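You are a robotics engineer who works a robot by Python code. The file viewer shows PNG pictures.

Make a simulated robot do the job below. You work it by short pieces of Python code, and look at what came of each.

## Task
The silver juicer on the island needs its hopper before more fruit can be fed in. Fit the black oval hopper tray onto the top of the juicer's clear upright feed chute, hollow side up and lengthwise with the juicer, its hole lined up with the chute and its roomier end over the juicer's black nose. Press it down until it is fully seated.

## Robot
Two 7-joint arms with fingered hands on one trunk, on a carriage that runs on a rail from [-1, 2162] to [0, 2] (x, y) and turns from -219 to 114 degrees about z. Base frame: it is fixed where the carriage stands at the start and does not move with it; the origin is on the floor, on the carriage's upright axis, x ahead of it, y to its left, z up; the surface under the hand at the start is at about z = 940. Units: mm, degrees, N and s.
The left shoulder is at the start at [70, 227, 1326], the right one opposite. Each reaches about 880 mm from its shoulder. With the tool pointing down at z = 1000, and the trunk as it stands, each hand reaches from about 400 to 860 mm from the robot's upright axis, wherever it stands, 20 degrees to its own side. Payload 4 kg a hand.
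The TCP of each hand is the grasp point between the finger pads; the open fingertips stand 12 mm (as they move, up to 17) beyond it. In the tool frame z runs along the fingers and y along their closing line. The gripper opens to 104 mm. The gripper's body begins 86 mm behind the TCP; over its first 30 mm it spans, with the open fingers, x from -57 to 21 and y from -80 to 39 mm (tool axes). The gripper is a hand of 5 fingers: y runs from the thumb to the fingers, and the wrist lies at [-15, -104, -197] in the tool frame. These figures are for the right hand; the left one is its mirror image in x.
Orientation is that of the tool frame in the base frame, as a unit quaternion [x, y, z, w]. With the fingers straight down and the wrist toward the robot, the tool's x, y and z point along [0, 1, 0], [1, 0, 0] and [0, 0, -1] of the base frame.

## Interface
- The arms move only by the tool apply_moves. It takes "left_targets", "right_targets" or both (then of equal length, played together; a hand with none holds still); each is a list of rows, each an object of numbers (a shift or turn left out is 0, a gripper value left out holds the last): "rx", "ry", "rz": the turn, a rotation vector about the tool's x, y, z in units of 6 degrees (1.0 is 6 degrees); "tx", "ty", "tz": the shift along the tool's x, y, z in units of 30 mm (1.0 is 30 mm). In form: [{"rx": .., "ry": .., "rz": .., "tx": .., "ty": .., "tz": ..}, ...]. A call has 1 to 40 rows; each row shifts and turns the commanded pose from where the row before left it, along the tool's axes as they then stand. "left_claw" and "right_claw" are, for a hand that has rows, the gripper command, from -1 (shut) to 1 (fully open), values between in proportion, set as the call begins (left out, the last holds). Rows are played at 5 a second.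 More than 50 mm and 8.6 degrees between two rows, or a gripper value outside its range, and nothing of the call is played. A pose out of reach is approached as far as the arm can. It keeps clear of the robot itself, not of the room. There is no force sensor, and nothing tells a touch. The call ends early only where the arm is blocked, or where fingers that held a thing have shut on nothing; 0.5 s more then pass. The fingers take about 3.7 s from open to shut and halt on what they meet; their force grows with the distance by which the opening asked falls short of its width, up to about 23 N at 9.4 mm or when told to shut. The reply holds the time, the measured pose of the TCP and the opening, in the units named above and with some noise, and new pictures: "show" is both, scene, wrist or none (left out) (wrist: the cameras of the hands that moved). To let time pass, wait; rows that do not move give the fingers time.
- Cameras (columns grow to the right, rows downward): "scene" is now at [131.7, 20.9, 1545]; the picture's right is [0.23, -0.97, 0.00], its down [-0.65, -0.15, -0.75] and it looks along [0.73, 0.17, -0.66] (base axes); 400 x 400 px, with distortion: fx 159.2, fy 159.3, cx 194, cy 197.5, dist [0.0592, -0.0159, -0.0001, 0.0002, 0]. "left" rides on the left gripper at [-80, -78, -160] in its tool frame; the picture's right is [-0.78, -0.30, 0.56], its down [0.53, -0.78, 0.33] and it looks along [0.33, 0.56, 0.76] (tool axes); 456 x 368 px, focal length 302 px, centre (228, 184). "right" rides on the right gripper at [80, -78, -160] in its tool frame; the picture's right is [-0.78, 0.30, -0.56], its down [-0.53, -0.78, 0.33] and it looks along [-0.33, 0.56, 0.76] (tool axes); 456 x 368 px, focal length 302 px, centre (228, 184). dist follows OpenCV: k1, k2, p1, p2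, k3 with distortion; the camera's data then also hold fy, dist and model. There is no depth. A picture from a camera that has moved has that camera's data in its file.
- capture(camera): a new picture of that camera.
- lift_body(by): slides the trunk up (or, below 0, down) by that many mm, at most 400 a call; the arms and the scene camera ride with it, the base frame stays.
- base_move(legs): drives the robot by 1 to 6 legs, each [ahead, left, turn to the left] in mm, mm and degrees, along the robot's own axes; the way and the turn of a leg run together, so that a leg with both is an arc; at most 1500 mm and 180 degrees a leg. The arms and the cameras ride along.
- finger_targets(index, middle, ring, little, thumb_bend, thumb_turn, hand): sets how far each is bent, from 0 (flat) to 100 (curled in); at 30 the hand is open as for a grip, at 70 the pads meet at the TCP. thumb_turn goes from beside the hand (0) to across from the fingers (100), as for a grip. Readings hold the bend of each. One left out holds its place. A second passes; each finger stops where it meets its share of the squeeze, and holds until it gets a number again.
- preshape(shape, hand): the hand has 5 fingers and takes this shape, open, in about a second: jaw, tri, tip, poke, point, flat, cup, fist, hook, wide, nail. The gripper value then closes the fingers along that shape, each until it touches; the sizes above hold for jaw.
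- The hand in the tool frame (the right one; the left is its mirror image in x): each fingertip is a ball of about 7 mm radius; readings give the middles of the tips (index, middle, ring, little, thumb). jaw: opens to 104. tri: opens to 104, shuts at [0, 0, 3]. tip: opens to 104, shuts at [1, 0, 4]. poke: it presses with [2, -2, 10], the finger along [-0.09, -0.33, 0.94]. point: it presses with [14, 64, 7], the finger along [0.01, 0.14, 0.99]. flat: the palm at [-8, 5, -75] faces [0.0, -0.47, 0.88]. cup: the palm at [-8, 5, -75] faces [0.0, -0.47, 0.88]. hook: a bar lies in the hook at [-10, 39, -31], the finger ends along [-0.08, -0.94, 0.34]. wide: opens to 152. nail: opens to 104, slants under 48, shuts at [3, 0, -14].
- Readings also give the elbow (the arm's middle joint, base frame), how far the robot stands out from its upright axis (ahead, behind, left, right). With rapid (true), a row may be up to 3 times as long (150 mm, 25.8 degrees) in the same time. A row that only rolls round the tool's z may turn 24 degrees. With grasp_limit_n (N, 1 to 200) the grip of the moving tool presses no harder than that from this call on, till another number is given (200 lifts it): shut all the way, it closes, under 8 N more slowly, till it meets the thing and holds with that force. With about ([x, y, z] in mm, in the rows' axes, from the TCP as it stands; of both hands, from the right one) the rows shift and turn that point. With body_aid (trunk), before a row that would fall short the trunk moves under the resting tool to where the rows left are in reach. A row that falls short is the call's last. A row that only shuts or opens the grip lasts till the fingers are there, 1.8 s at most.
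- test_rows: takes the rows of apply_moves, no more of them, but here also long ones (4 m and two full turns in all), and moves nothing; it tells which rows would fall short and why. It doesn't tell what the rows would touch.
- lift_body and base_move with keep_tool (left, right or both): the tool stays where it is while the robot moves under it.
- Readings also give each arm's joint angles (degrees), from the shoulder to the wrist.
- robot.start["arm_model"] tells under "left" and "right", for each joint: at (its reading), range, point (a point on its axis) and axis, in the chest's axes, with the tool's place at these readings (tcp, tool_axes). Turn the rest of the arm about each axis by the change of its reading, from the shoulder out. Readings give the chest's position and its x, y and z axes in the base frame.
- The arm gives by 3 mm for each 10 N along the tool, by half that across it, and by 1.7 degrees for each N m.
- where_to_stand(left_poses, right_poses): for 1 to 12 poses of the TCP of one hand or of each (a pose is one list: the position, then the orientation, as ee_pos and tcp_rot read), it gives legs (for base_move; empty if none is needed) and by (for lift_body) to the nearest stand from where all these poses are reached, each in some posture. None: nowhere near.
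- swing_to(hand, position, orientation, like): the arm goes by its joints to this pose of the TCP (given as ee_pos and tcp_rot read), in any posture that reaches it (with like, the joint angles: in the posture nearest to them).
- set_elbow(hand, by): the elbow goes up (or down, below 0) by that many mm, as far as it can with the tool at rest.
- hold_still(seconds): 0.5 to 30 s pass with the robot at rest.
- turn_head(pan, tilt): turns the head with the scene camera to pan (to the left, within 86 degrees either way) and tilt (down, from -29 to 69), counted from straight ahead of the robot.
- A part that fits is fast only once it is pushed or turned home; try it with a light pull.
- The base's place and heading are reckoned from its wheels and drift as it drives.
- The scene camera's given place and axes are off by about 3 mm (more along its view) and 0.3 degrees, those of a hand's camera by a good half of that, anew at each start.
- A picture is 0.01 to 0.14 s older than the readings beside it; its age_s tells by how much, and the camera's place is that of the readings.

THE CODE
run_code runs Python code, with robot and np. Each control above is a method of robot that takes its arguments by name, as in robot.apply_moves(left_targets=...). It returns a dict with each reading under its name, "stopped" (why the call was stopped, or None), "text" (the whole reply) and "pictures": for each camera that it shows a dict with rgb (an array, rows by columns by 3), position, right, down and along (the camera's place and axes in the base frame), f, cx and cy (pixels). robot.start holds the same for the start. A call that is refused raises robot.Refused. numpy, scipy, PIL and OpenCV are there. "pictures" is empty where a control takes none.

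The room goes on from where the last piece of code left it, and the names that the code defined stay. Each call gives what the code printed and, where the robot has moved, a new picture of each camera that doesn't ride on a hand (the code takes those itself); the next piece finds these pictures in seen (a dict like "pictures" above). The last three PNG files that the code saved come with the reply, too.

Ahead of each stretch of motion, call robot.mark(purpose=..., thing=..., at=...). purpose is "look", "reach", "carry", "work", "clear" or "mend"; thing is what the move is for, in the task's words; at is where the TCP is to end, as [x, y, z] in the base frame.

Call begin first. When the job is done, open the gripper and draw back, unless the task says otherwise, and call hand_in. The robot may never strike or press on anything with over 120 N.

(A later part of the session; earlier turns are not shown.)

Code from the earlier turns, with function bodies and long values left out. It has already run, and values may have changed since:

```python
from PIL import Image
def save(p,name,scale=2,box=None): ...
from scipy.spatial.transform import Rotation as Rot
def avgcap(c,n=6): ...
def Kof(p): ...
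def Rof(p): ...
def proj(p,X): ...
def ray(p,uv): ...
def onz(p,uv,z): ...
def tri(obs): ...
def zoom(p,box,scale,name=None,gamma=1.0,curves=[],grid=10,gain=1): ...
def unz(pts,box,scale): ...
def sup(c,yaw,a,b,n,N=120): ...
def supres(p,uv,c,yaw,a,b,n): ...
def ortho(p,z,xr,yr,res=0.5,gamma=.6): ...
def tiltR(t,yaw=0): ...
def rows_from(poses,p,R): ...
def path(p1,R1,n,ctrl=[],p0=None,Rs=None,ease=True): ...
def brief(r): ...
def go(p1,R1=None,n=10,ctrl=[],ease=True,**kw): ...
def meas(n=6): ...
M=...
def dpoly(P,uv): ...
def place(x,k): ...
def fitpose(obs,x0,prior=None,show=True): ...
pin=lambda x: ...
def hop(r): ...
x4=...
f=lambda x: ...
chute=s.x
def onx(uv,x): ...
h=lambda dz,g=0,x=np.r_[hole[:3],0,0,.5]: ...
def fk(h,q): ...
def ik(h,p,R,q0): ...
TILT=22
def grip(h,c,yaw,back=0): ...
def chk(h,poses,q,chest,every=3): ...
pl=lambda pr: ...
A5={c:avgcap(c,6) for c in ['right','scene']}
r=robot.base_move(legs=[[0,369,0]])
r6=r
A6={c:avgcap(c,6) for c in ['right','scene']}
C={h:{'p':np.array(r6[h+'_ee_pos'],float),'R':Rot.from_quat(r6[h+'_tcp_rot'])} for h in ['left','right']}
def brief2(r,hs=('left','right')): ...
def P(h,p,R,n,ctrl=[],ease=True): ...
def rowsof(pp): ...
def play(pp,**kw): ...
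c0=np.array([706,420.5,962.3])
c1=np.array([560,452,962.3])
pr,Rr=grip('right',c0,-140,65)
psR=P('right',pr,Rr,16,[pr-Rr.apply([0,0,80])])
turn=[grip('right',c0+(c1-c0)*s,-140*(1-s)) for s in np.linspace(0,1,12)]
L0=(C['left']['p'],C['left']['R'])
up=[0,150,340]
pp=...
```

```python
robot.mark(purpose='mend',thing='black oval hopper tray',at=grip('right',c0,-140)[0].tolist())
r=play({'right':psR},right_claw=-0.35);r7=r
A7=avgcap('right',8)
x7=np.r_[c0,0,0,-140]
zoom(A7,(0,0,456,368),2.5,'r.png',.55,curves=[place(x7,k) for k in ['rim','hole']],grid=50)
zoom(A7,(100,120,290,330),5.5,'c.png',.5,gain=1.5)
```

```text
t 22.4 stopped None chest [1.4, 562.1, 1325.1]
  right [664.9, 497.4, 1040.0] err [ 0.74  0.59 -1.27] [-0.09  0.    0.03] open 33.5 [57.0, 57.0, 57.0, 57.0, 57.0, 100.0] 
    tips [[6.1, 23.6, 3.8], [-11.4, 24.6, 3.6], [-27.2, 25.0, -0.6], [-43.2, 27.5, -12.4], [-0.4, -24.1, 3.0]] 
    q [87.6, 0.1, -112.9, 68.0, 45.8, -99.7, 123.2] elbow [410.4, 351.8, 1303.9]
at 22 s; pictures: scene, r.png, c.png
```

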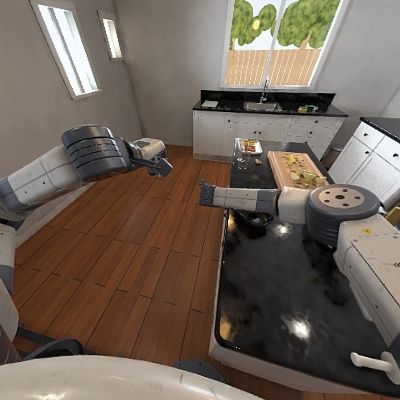

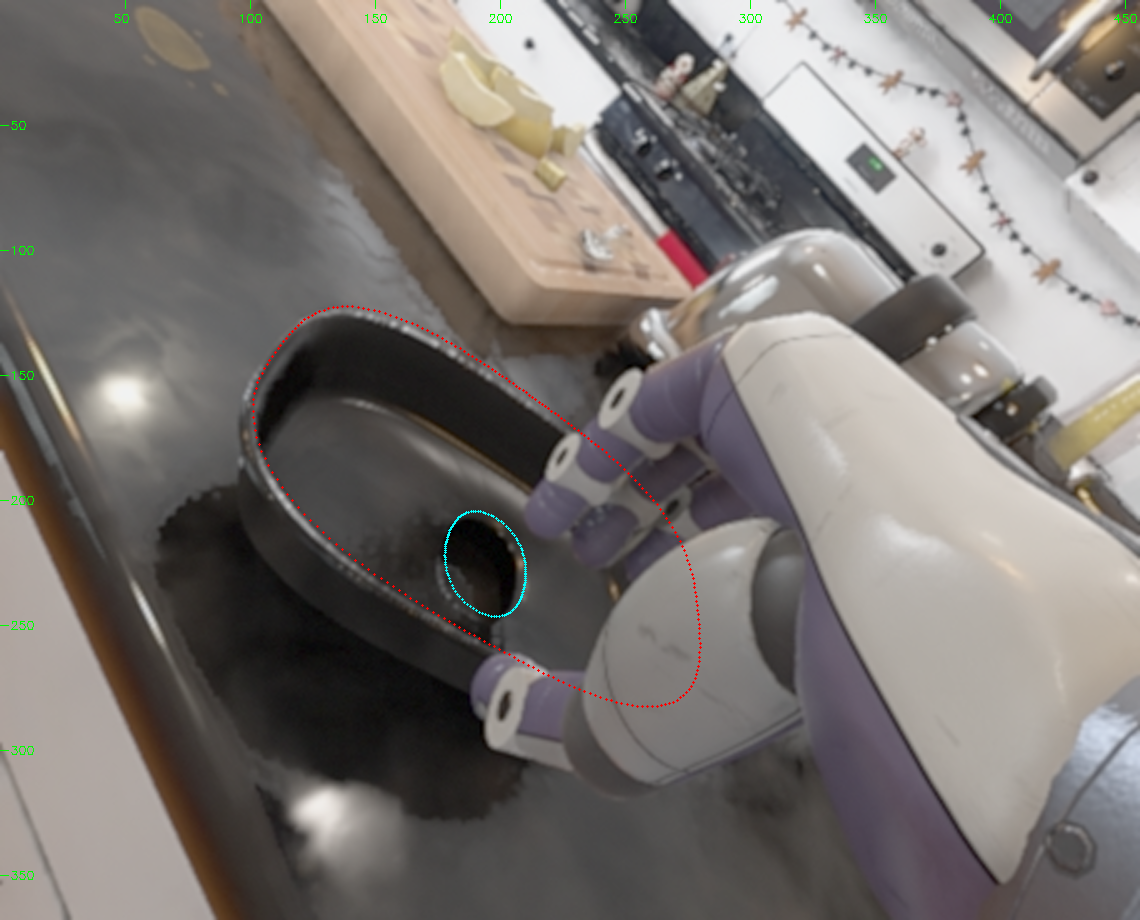

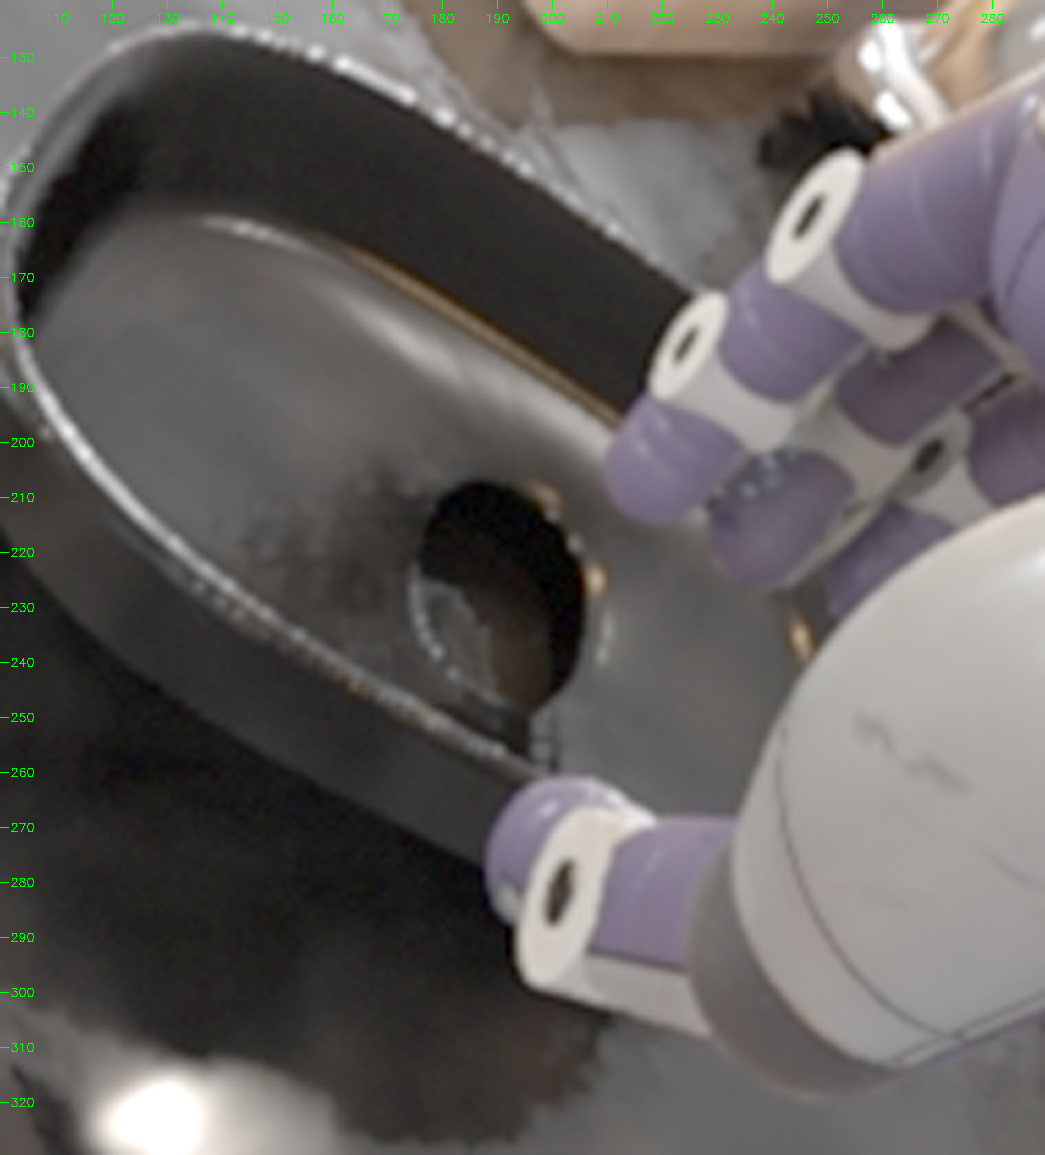

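```python
b7=(100,120)
rim7=unz([(10,180),(60,100),(120,45),(210,26),(330,58),(440,115),(520,168),(612,230),(2,300),(12,370),(48,432),(120,520),(230,608),(350,683),(430,725),(500,760)],b7,5.5)
hole7=unz([(480,479),(540,495),(582,560),(592,630),(572,690),(530,718),(470,695),(425,635),(413,570),(432,505)],b7,5.5)
flat=lambda x:np.r_[(x[2]-962.3)*1,Rot.from_rotvec(np.radians(x[3:])).apply([0,0,1])[:2]*500]
x7=fitpose([(A7,'rim',rim7,1),(A7,'hole',hole7,.7)],x7,flat)
c0=np.r_[c0[:2]*.4+x7[:2]*.6,962.3];yaw0=x7[5];print(c0,yaw0)
assert np.linalg.norm(c0[:2]-[706,420.5])<6 and abs(yaw0+140)<3
pgR,RgR=grip('right',c0,yaw0)
robot.mark(purpose='mend',thing='black oval hopper tray',at=pgR.tolist())
r=play({'right':P('right',pgR+[0,0,.5],RgR,6)})
r=robot.apply_moves(right_targets=[{'tz':0}],right_claw=-1,grasp_limit_n=9);brief2(r,['right']);r8=r
A8=avgcap('right',6)
zoom(A8,(60,60,320,330),4,'r.png',.5,gain=1.3,curves=[place(x7,k) for k in ['rim','hole']],grid=20)
```

```text
pose [ 704.84  422.92  960.8    -0.      0.08 -138.74] sd [0.47 0.57 0.51 0.11 0.1  0.77] rms 0.7467421211719147
[705.31 421.95 962.3 ] -138.738225752132
t 24.1 stopped None chest [0.7, 561.1, 1327.9]
  right [678.0, 478.9, 980.1] err [ 0.14 -0.12 -1.4 ] [-0.14  0.   -0.5 ] open 33.5 [57.0, 57.0, 57.0, 57.0, 57.0, 100.0] 
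    tips [[6.1, 23.6, 3.8], [-11.4, 24.6, 3.6], [-27.2, 25.0, -0.6], [-43.2, 27.5, -12.4], [-0.4, -24.1, 3.0]] 
    q [81.5, -0.5, -116.2, 60.9, 42.1, -92.4, 123.5] elbow [404.5, 355.0, 1266.3]
t 25.9 stopped None chest [0.9, 561.0, 1327.9]
  right [678.1, 478.9, 980.0] err [ 0.24 -0.12 -1.5 ] [-0.03 -0.03 -0.22] open 0.2 [69.0, 71.0, 71.0, 71.0, 68.0, 100.0] 
    tips [[6.2, 6.5, 5.1], [-11.1, 4.2, 2.9], [-27.9, 4.1, 0.4], [-43.3, 3.9, -11.9], [1.2, -11.1, 2.4]] 
    q [81.5, -0.5, -116.2, 60.9, 42.1, -92.4, 123.5] elbow [404.5, 355.0, 1266.3]
at 26 s; pictures: scene, r.png
```

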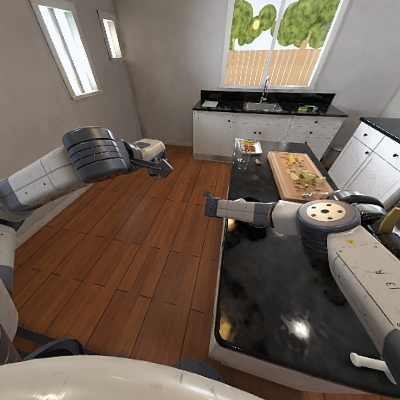

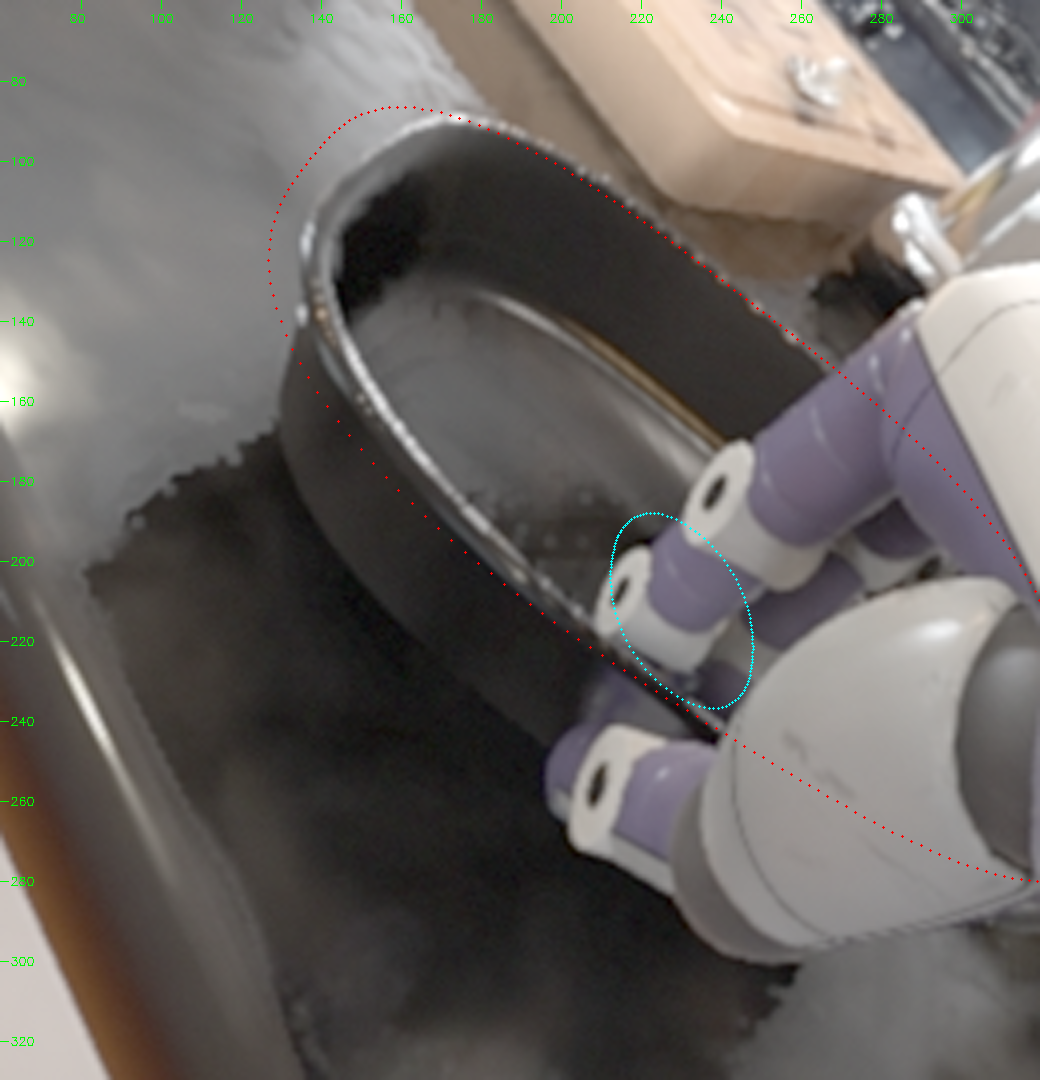

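```python
N=20;ps=[]
for i in range(1,N+1):
    u=i/N;s=u*u*(3-2*u)*.55+u*.45
    z=.5+4.5*min(1,i/2,(N-i)/2)
    ps.append(grip('right',c0+(c1-c0)*s+[0,0,z],yaw0+(4-yaw0)*s))
rw=rows_from(ps,C['right']['p'],C['right']['R']);mx=max(np.linalg.norm([w['rx'],w['ry'],w['rz']])*6 for w in rw);print(mx)
if mx>8.5:
    N=24;ps=[]
    for i in range(1,N+1):
        u=i/N;s=u*u*(3-2*u)*.8+u*.2
        z=.5+4.5*min(1,i/2,(N-i)/2)
        ps.append(grip('right',c0+(c1-c0)*s+[0,0,z],yaw0+(4-yaw0)*s))
robot.mark(purpose='mend',thing='black oval hopper tray',at=ps[-1][0].tolist())
r=play({'right':ps});r9=r
A9={c:avgcap(c,6) for c in ['right','scene']}
x9=np.r_[c1,0,0,0]
Image.fromarray(np.hstack([zoom(A,(100,60,320,330),3.5,None,.5,gain=1.3,curves=cv,grid=20) for A,cv in [(A8,[]),(A9['right'],[place(x9,k) for k in ['rim','hole']])]])).save('r.png')
zoom(A9['scene'],(200,170,400,320),6,'s.png',.55,curves=[place(x9,k)[::4] for k in ['rim','hole']])
```

```text
9.079935385657535
t 31.2 stopped None chest [0.9, 561.0, 1328.0]
  right [546.4, 389.4, 980.9] err [-0.9  -0.56 -0.6 ] [-0.07 -0.16 -0.18] open 0.2 [69.0, 71.0, 71.0, 71.0, 68.0, 100.0] 
    tips [[5.4, 4.8, 5.1], [-11.0, 3.2, 3.3], [-26.6, 3.0, 0.2], [-43.3, 3.9, -11.9], [-0.5, -10.3, 3.6]] 
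    q [75.6, 46.4, -102.6, 72.8, -25.6, 57.6, 78.3] elbow [306.2, 102.3, 1261.2]
at 31 s; pictures: scene, r.png, s.png
```

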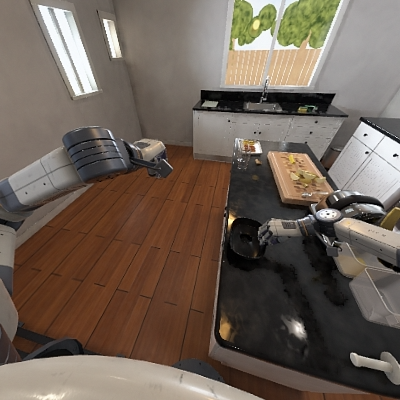

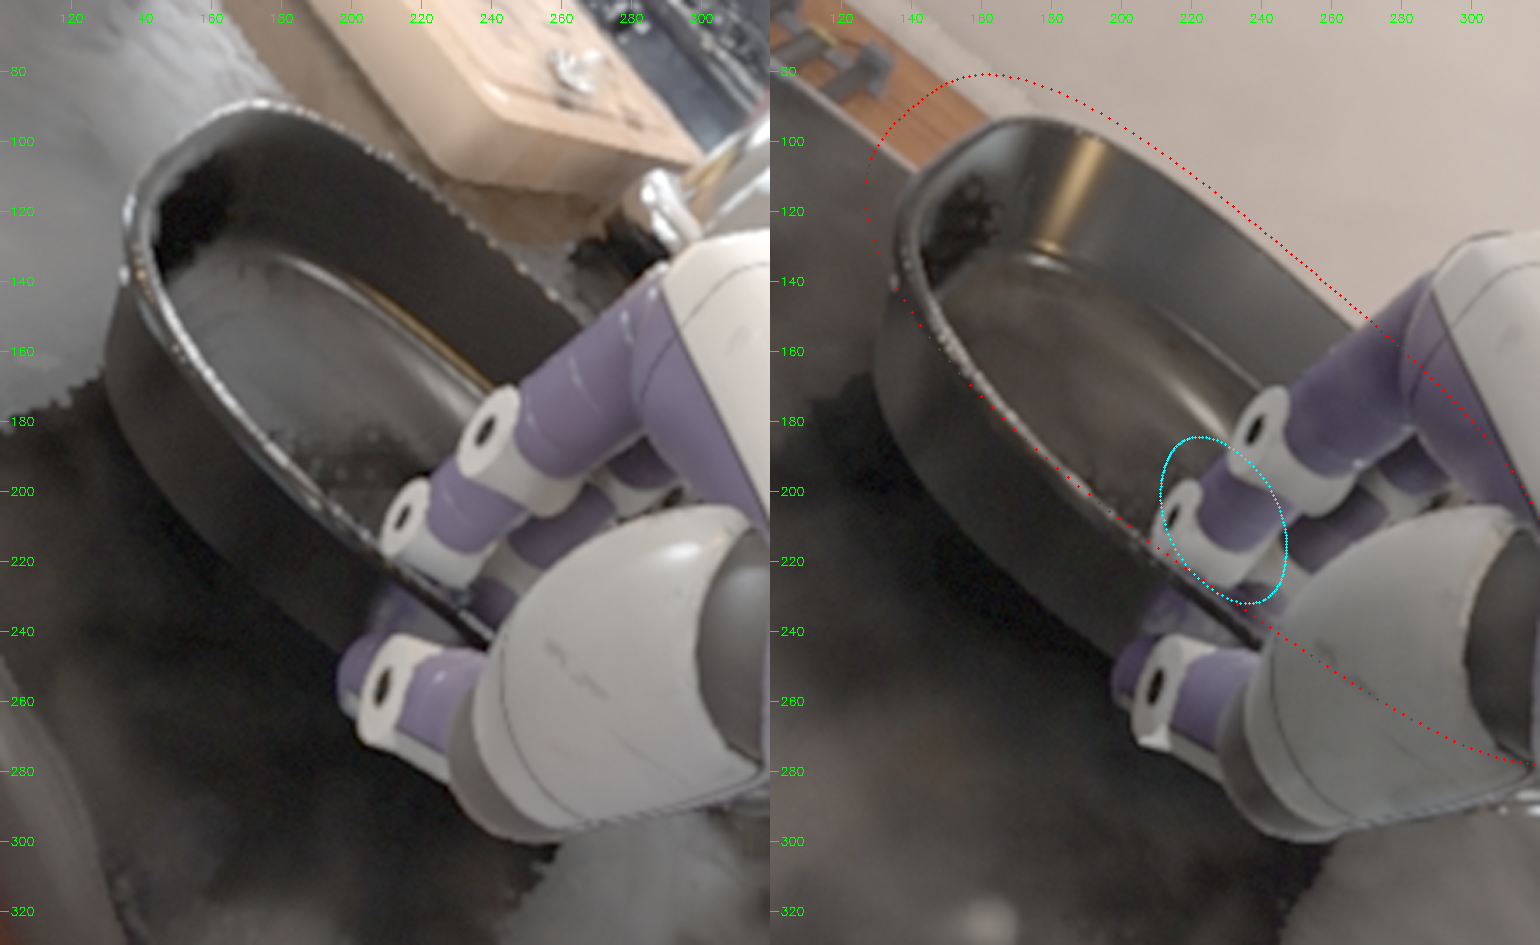

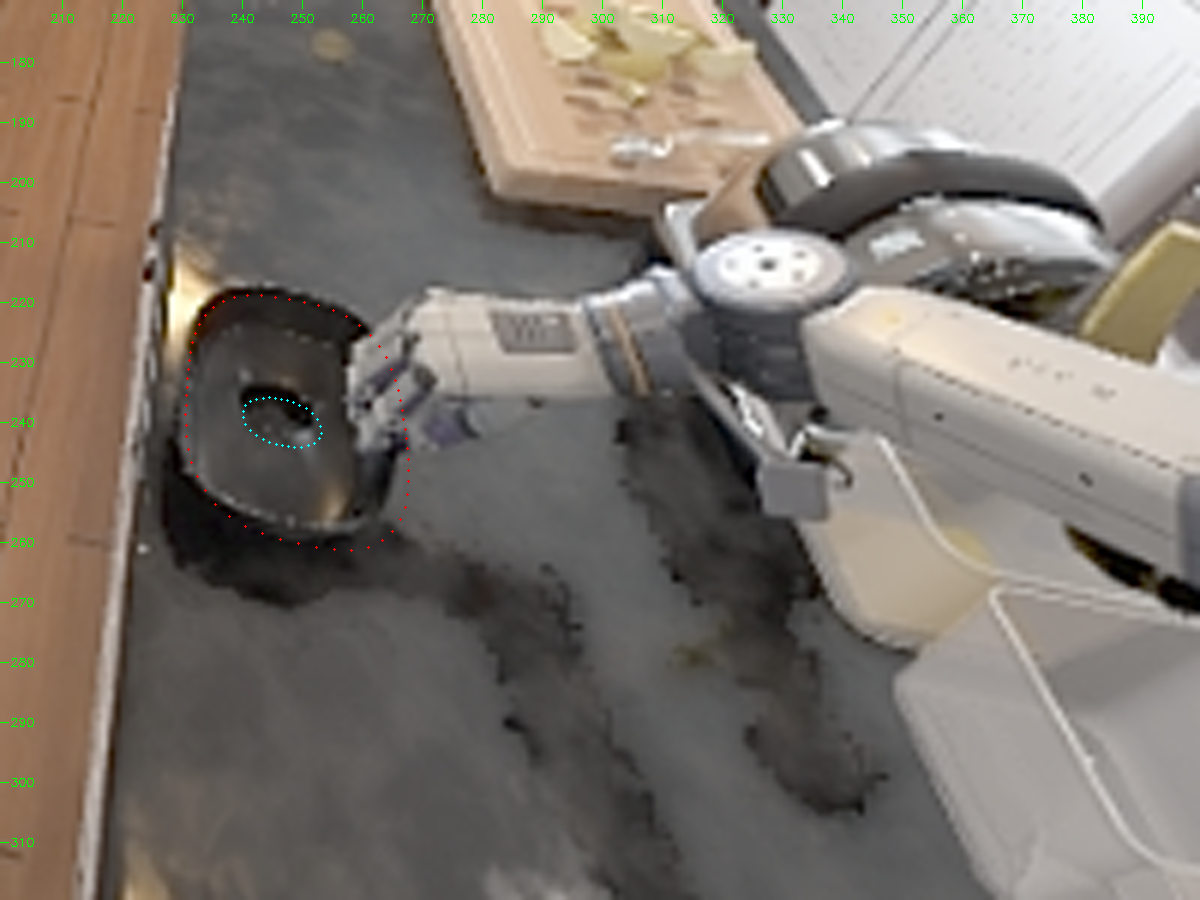

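```python
c2=np.array([570,453,962.3])
pl_,_=grip('left',c2,-3);RL=tiltR(TILT,-90-8)
preL=pl_-RL.apply([0,0,65])
robot.mark(purpose='mend',thing='black oval hopper tray',at=pl_.tolist())
r=play({'left':P('left',preL,RL,18,[preL-RL.apply([0,0,80])])},left_claw=-0.35);r10=r
A10={c:avgcap(c,8) for c in ['left','right','scene']}
x10=np.r_[c2,0,0,-3]
zoom(A10['left'],(0,0,456,368),2,'l.png',.55,curves=[place(x10,k) for k in ['rim','hole']],grid=50)
zoom(A10['left'],(190,110,370,310),5.5,'c.png',.5,gain=1.5)
zoom(A10['right'],(115,75,295,275),5.5,'r.png',.5,gain=1.5)
```

```text
t 35.2 stopped None chest [0.7, 561.2, 1328.0]
  left [559.7, 540.4, 1042.1] err [0.1  1.48 0.83] [ 0.01 -0.27 -0.01] open 35.2 [57.0, 57.0, 57.0, 57.0, 55.0, 100.0] 
    tips [[-6.7, 24.2, 4.0], [10.9, 24.0, 4.2], [28.3, 23.3, 1.1], [43.2, 26.1, -11.6], [0.3, -25.5, 2.8]] 
    q [59.3, 24.2, -62.6, 73.9, 111.7, -63.9, -67.3] elbow [348.3, 909.0, 1169.8]
at 35 s; pictures: scene, l.png, c.png, r.png
```

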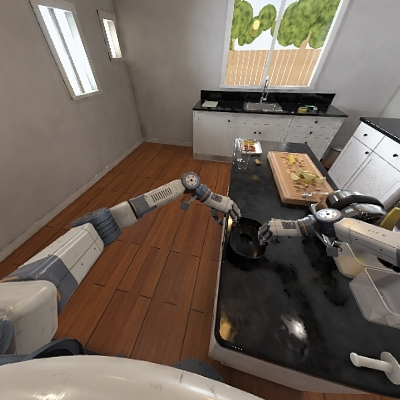

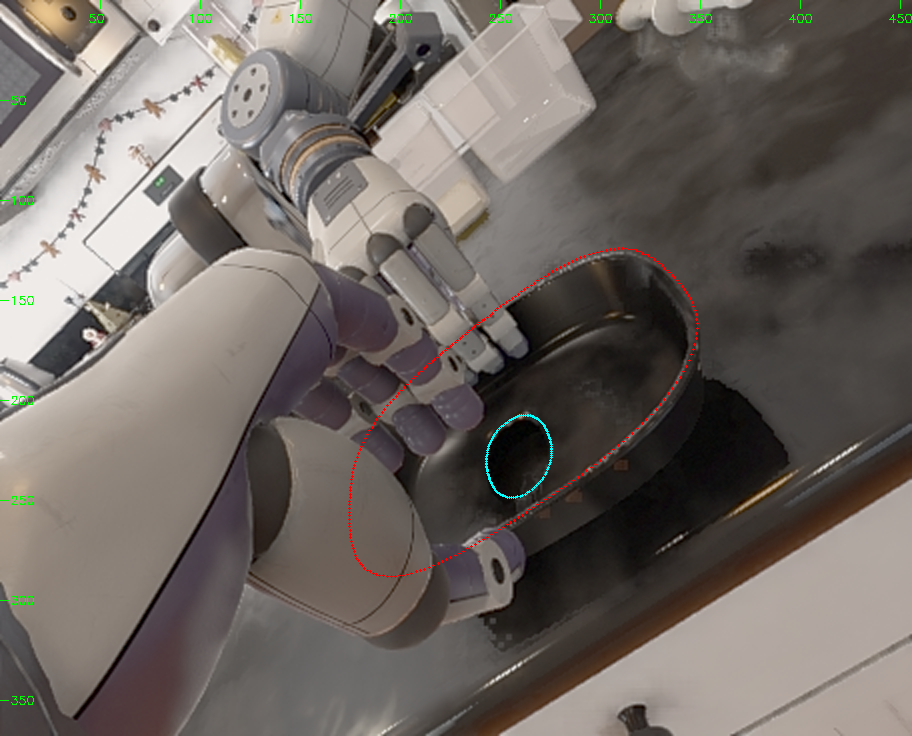

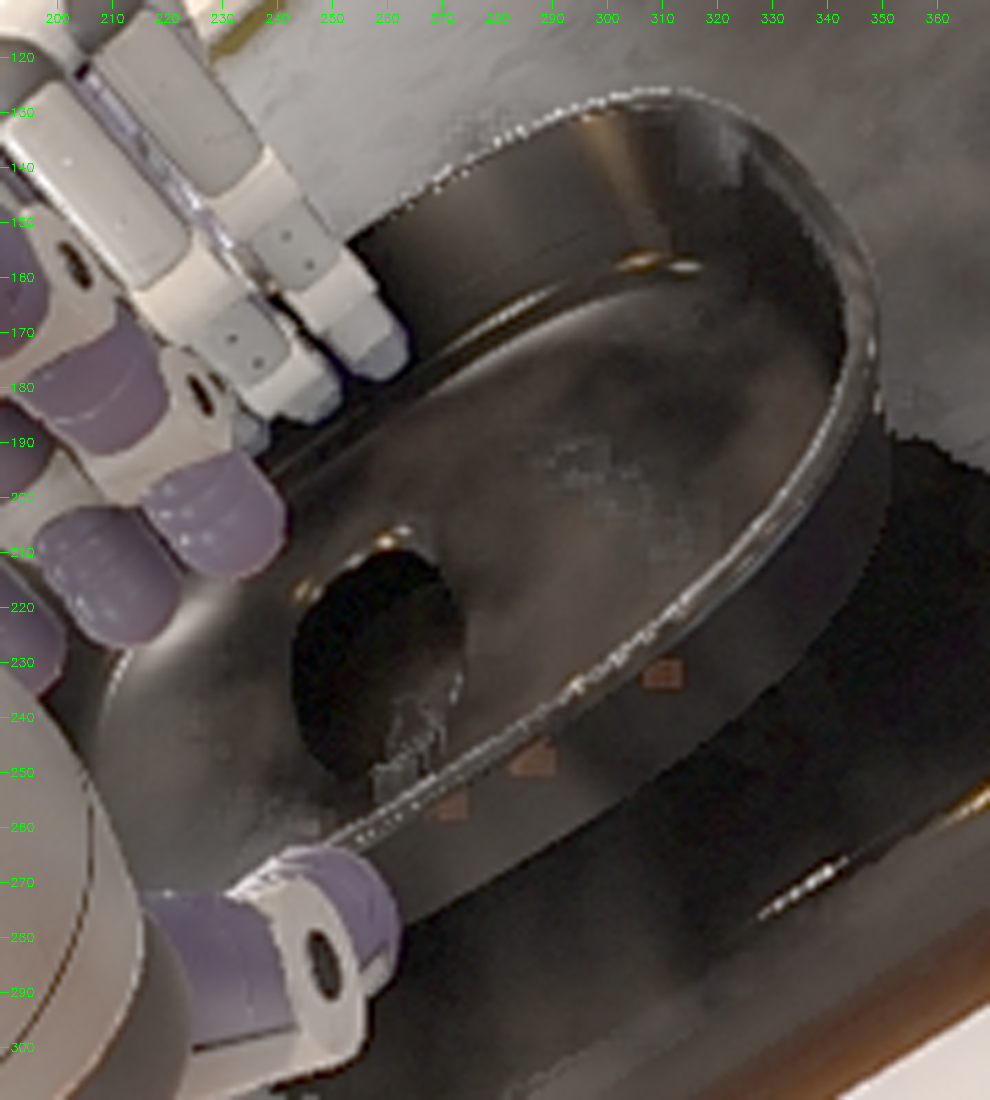

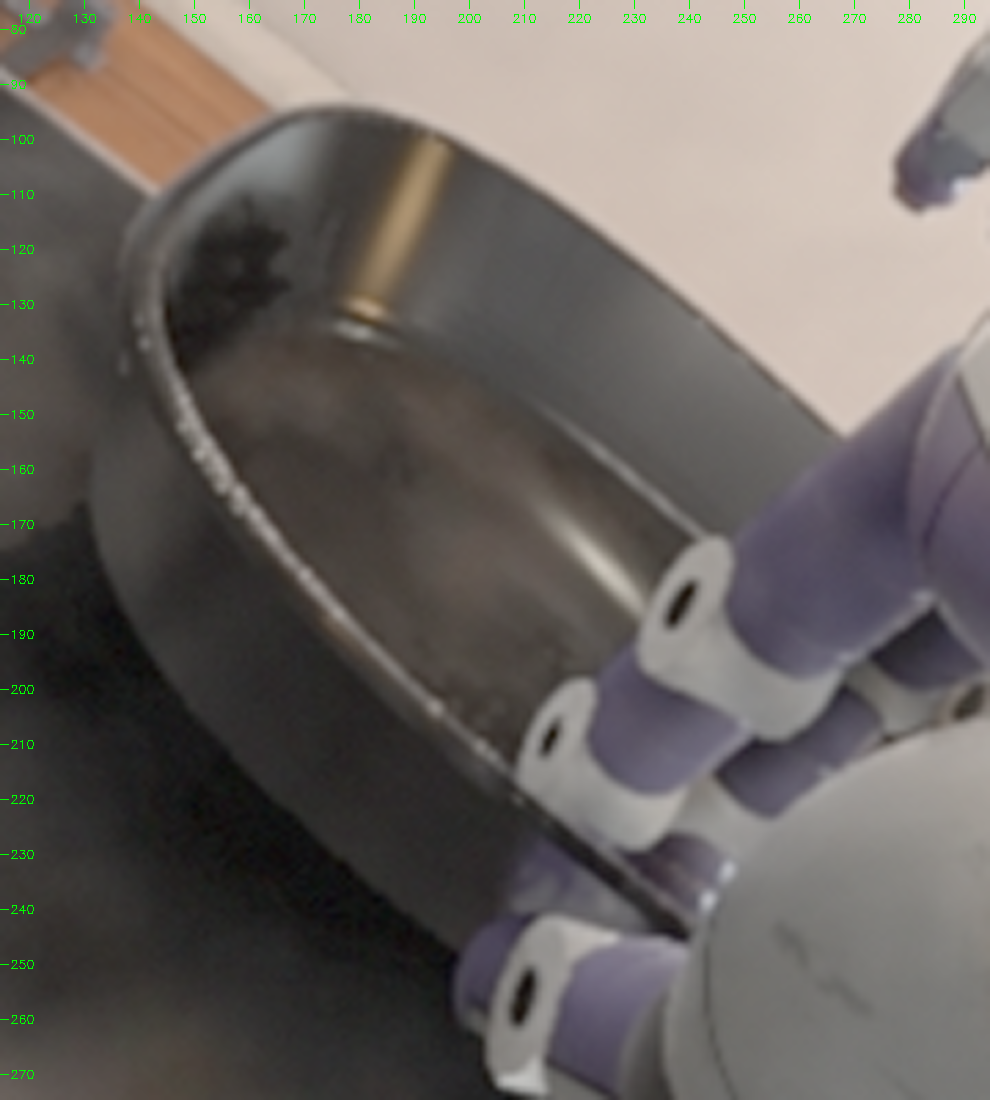

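```python
bl=(190,110);br=(115,75)
rim10L=unz([(350,243),(430,186),(520,133),(600,103),(670,94),(740,118),(810,185),(858,275),(866,360),(838,445),(775,530),(690,610),(580,692),(470,765),(370,826)],bl,5.5)
hole10=unz([(395,546),(440,565),(467,630),(457,700),(345,782),(302,740),(289,675),(302,610),(345,563)],bl,5.5)
rim10R=unz([(835,435),(740,352),(640,270),(540,198),(440,135),(345,106),(285,117),(200,168),(142,235),(136,310),(165,405),(230,510),(330,622),(430,715),(510,790)],br,5.5)
x10=fitpose([(A10['left'],'rim',rim10L,1),(A10['left'],'hole',hole10,.7),(A10['right'],'rim',rim10R,1)],x10)
xl=fitpose([(A10['left'],'rim',rim10L,1),(A10['left'],'hole',hole10,.7)],x10)
xl2=fitpose([(A10['left'],'rim',rim10L,1),(A10['left'],'hole',hole10,.7)],x10,flat)
for x in [x10,xl,xl2]: print(Rot.from_rotvec(np.radians(x[3:])).apply([[-17,61,18.7],[-20,-61,18.7]])+x[:3])
zoom(A10['left'],(190,110,370,310),5.5,'c.png',.5,gain=1.5,curves=[place(x10,k) for k in M])
zoom(A10['right'],(115,75,295,275),5.5,'r.png',.5,gain=1.5,curves=[place(x10,k) for k in M])
print(pl_)
```

```text
pose [571.53 449.8  958.9   -0.16  -0.71  -5.03] sd [0.23 0.51 0.32 0.17 0.26 0.77] rms 0.7592085217604447
pose [572.12 453.22 961.55   0.49  -0.36  -6.28] sd [0.26 1.11 0.83 0.32 0.36 0.96] rms 0.5825398206148118
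pose [572.09 452.84 961.46   0.05  -0.03  -6.52] sd [0.23 0.65 0.46 0.07 0.07 0.73] rms 0.6527891184424988
[[559.72 512.12 977.24]
 [546.02 390.86 977.49]]
[[561.77 515.56 980.69]
 [545.45 394.63 979.59]]
[[562.12 515.35 980.21]
 [545.28 394.49 980.09]]
[556.22 514.81 981.  ]
at 35 s; pictures: c.png, r.png
```

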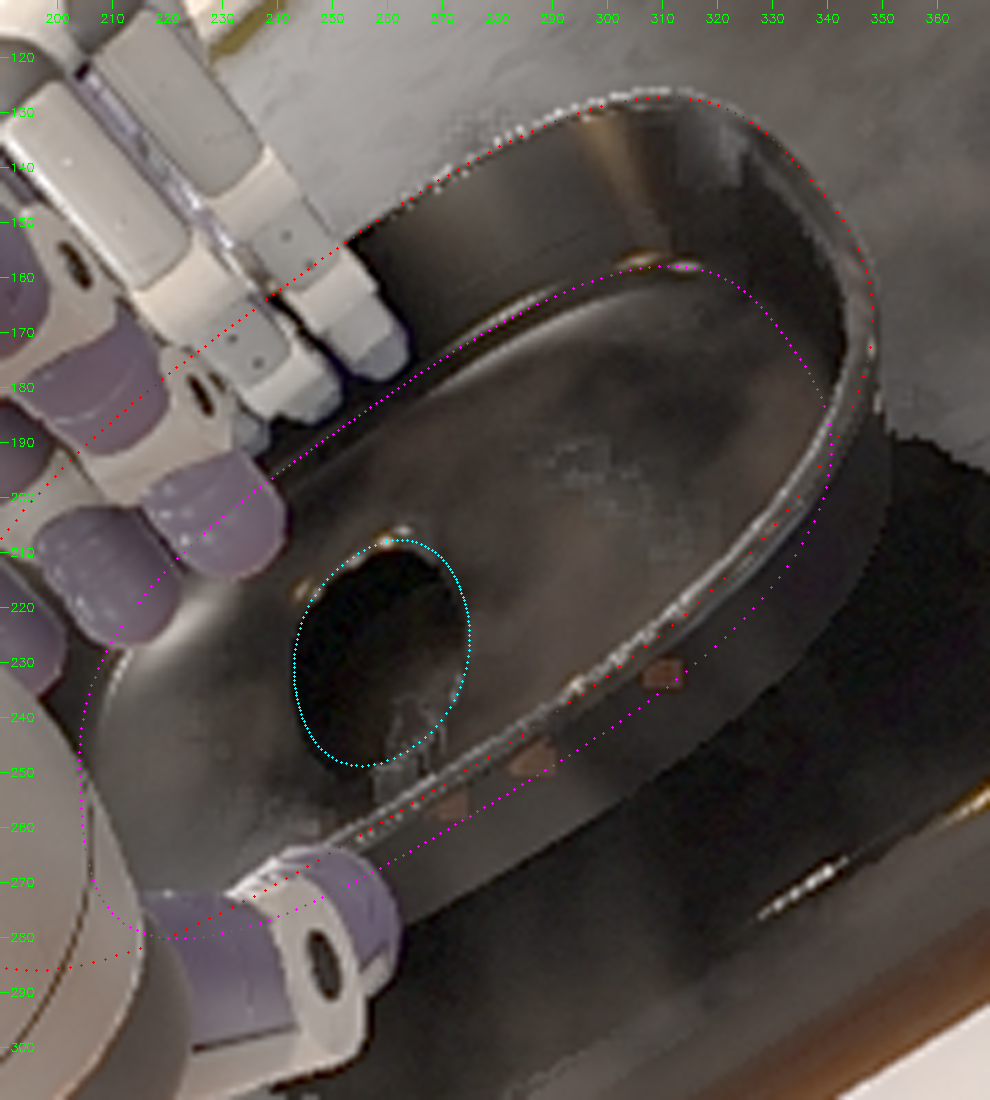

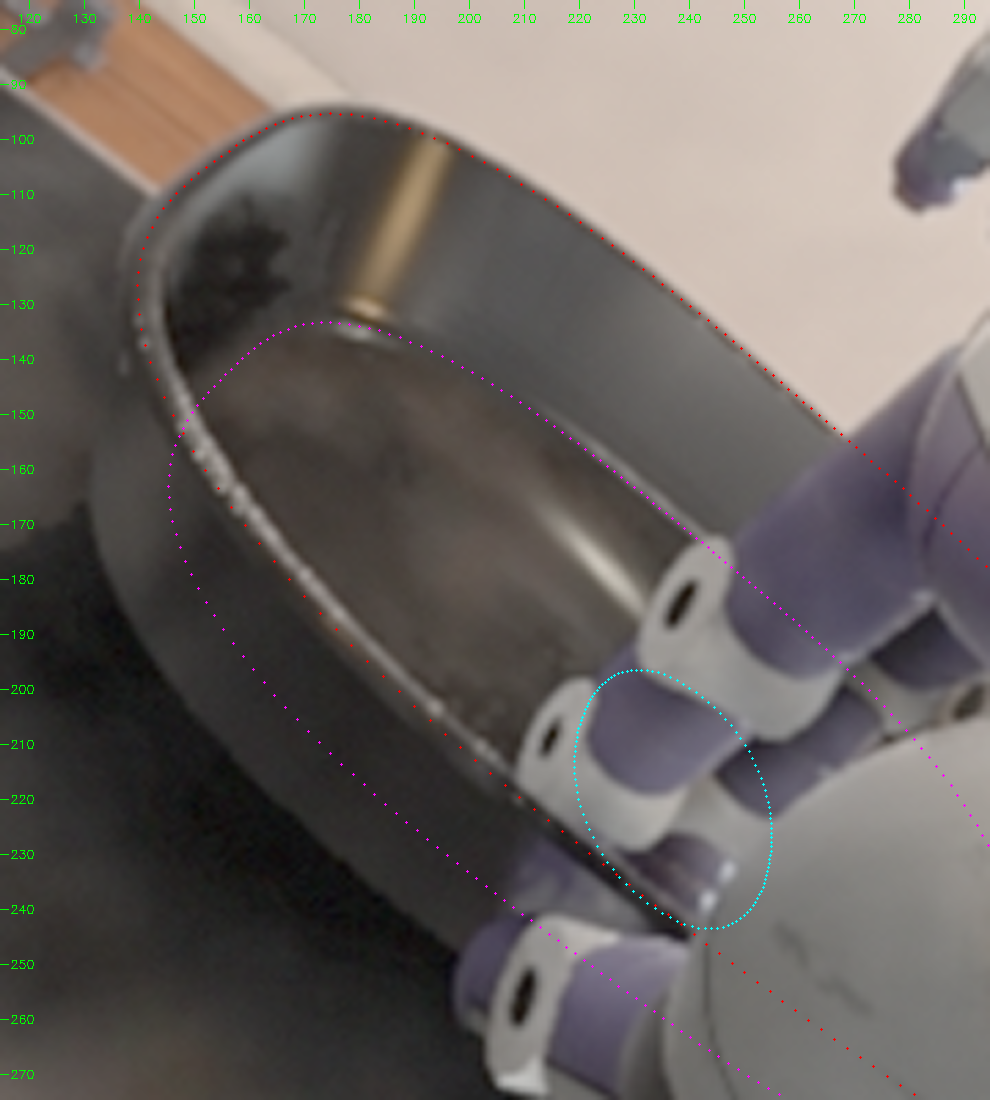

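```python
pgL=np.array([561,512,980.7]);RL=tiltR(TILT,-90-12.5)
robot.mark(purpose='mend',thing='black oval hopper tray',at=pgL.tolist())
r=play({'left':P('left',pgL,RL,6)})
A11a={c:avgcap(c,6) for c in ['left','right']};r11a=r
r=robot.apply_moves(left_targets=[{'tz':0}],left_claw=-1,grasp_limit_n=9);brief2(r);r11=r
A11={c:avgcap(c,8) for c in ['left','right','scene']}
def both(A,name,curves=[],sc=3.5,gain=1.4,gamma=.5,bl=(140,60,380,330),br=(80,60,320,330)):
    Image.fromarray(np.hstack([zoom(A['left'],bl,sc,None,gamma,curves,20,gain),zoom(A['right'],br,sc,None,gamma,curves,20,gain)])).save(name)
both(A11a,'a.png',[place(x10,k) for k in ['rim','hole']])
both(A11,'b.png',[place(x10,k) for k in ['rim','hole']])
```

```text
t 36.8 stopped None chest [0.8, 561.0, 1328.1]
  left [562.2, 512.8, 981.6] err [1.2 0.8 0.9] [ 0.07 -0.08  0.11] open 35.2 [57.0, 57.0, 57.0, 57.0, 55.0, 100.0] 
    tips [[-6.7, 24.2, 4.0], [10.9, 24.0, 4.2], [28.3, 23.3, 1.1], [43.2, 26.1, -11.6], [0.3, -25.5, 2.8]] 
    q [57.2, 16.2, -64.7, 60.9, 113.1, -65.8, -78.8] elbow [352.5, 863.3, 1153.1]
t 39.4 stopped None chest [0.7, 561.1, 1328.1]
  left [561.9, 513.6, 980.8] err [0.9 1.6 0.1] [ 0.07 -0.1   0.  ] open 1.1 [71.0, 71.0, 71.0, 72.0, 67.0, 100.0] 
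    tips [[-5.7, 4.6, 2.8], [11.4, 2.1, 4.7], [28.9, 1.8, -0.5], [43.0, 1.9, -12.1], [-1.1, -11.8, 3.0]] 
    q [57.3, 16.3, -64.7, 60.9, 113.0, -65.9, -78.9] elbow [352.5, 863.3, 1153.1]
  right [546.5, 389.0, 981.0] err [-0.8  -0.96 -0.5 ] [-0.08 -0.05 -0.16] open 0.2 [69.0, 71.0, 71.0, 71.0, 69.0, 100.0] 
    tips [[5.6, 4.5, 4.8], [-11.0, 3.2, 3.3], [-26.6, 3.0, 0.2], [-43.5, 4.4, -11.9], [0.1, -11.3, 2.2]] 
    q [75.6, 46.3, -102.6, 72.6, -25.6, 57.8, 78.4] elbow [307.0, 102.5, 1261.8]
at 39 s; pictures: scene, a.png, b.png
```

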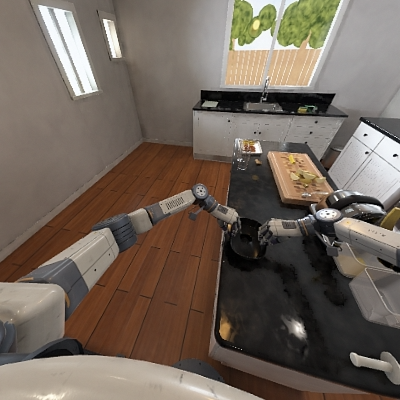

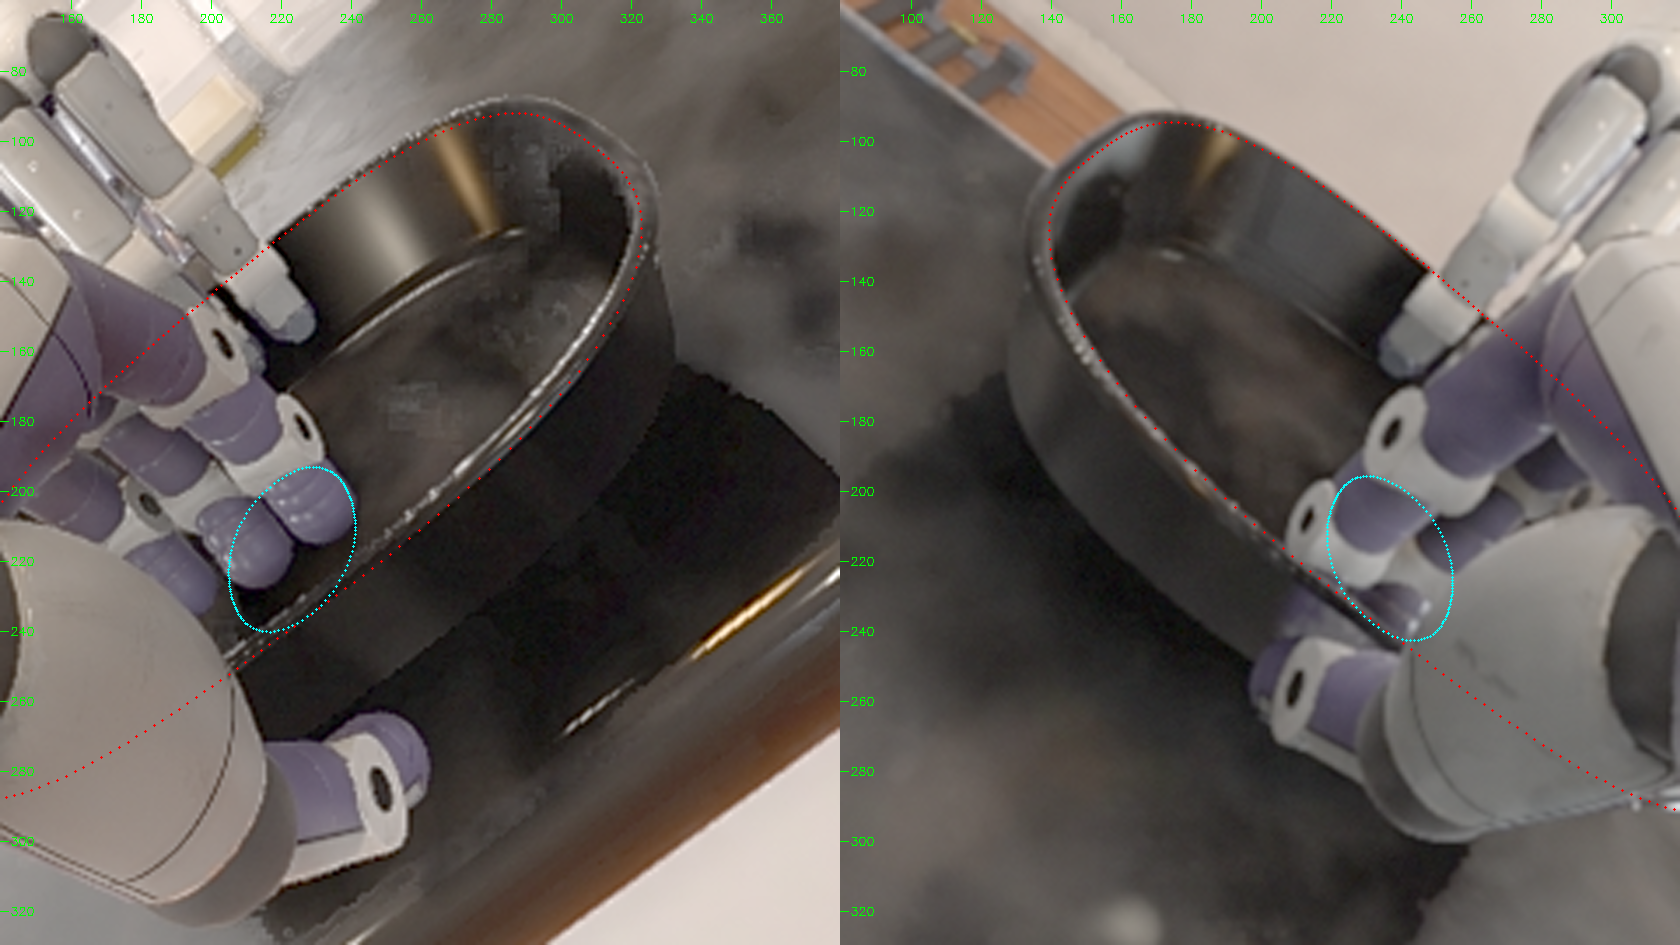

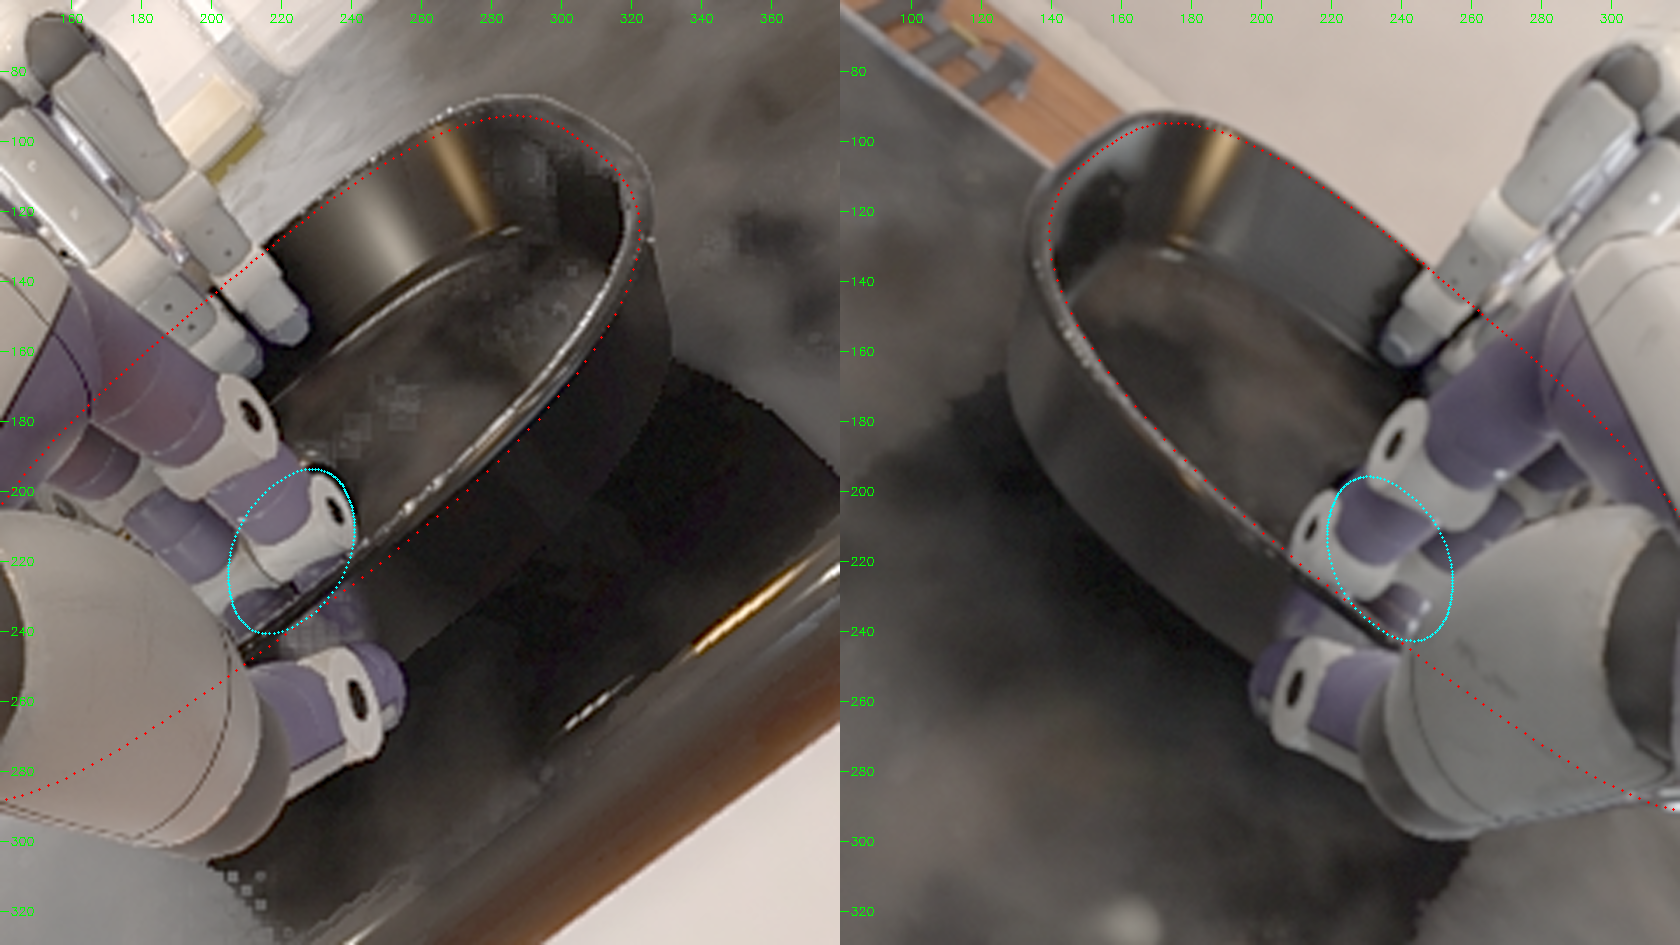

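```python
H=np.array([571,451.5,962.])
def rigid(d,rv=[0,0,0],n=6,ease=True,lag=1):
    pp={h:[] for h in C}
    for i in range(1,n+1):
        s=i/n
        if ease: s=s*s*(3-2*s)
        Q=Rot.from_rotvec(np.radians(rv)*s)
        dd=np.array(d,float)*[s**lag,s**lag,s]
        for h in C: pp[h].append((H+dd+Q.apply(C[h]['p']-H),Q*C[h]['R']))
    return pp
def carry(d,rv=[0,0,0],n=6,ease=True,lag=1,**kw):
    global H
    r=play(rigid(d,rv,n,ease,lag),**kw);H=H+np.array(d,float);print('H',H);return r
print(robot.test_rows(**rowsof(rigid([20,0,355],[0,0,6],16)))['text'])
robot.mark(purpose='carry',thing='black oval hopper tray',at=[574,123,1246])
r=carry([0,0,35],n=5);r12=r
A12={c:avgcap(c,8) for c in ['left','right','scene']}
both(A12,'b.png',[place(x10,k)+[0,0,35] for k in ['rim','hole']])
```

```text
every row is in reach
left fingertips at the last pose, as now bent (base frame): [[568.0, 507.0, 1335.0], [585.0, 507.0, 1333.0], [602.0, 507.0, 1337.0], [618.0, 509.0, 1348.0], [575.0, 522.0, 1329.0]]
right fingertips at the last pose, as now bent (base frame): [[566.0, 394.0, 1333.0], [583.0, 394.0, 1334.0], [599.0, 396.0, 1337.0], [616.0, 395.0, 1349.0], [575.0, 379.0, 1329.0]]
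t 41.1 stopped None chest [1.0, 561.0, 1328.1]
  left [562.7, 513.1, 1015.9] err [1.7 1.1 0.2] [ 0.07 -0.08  0.11] open 0.9 [71.0, 71.0, 71.0, 72.0, 67.0, 100.0] 
    tips [[-5.7, 4.6, 2.8], [11.4, 2.1, 4.7], [26.6, 1.9, -0.4], [42.1, 2.7, -12.5], [-1.1, -11.8, 3.0]] 
    q [59.3, 17.9, -63.8, 65.4, 112.5, -66.6, -73.8] elbow [358.5, 873.5, 1167.6]
  right [547.7, 389.0, 1017.1] err [ 0.4  -0.96  0.6 ] [-0.43 -0.06 -0.16] open 0.2 [69.0, 71.0, 71.0, 71.0, 68.0, 100.0] 
    tips [[6.3, 4.3, 4.7], [-11.0, 3.2, 3.3], [-26.6, 3.0, 0.2], [-42.5, 2.7, -11.1], [0.1, -11.3, 2.2]] 
    q [79.6, 48.4, -102.6, 76.6, -26.6, 58.1, 82.8] elbow [300.1, 93.7, 1279.5]
H [571.  451.5 997. ]
at 41 s; pictures: scene, b.png
```

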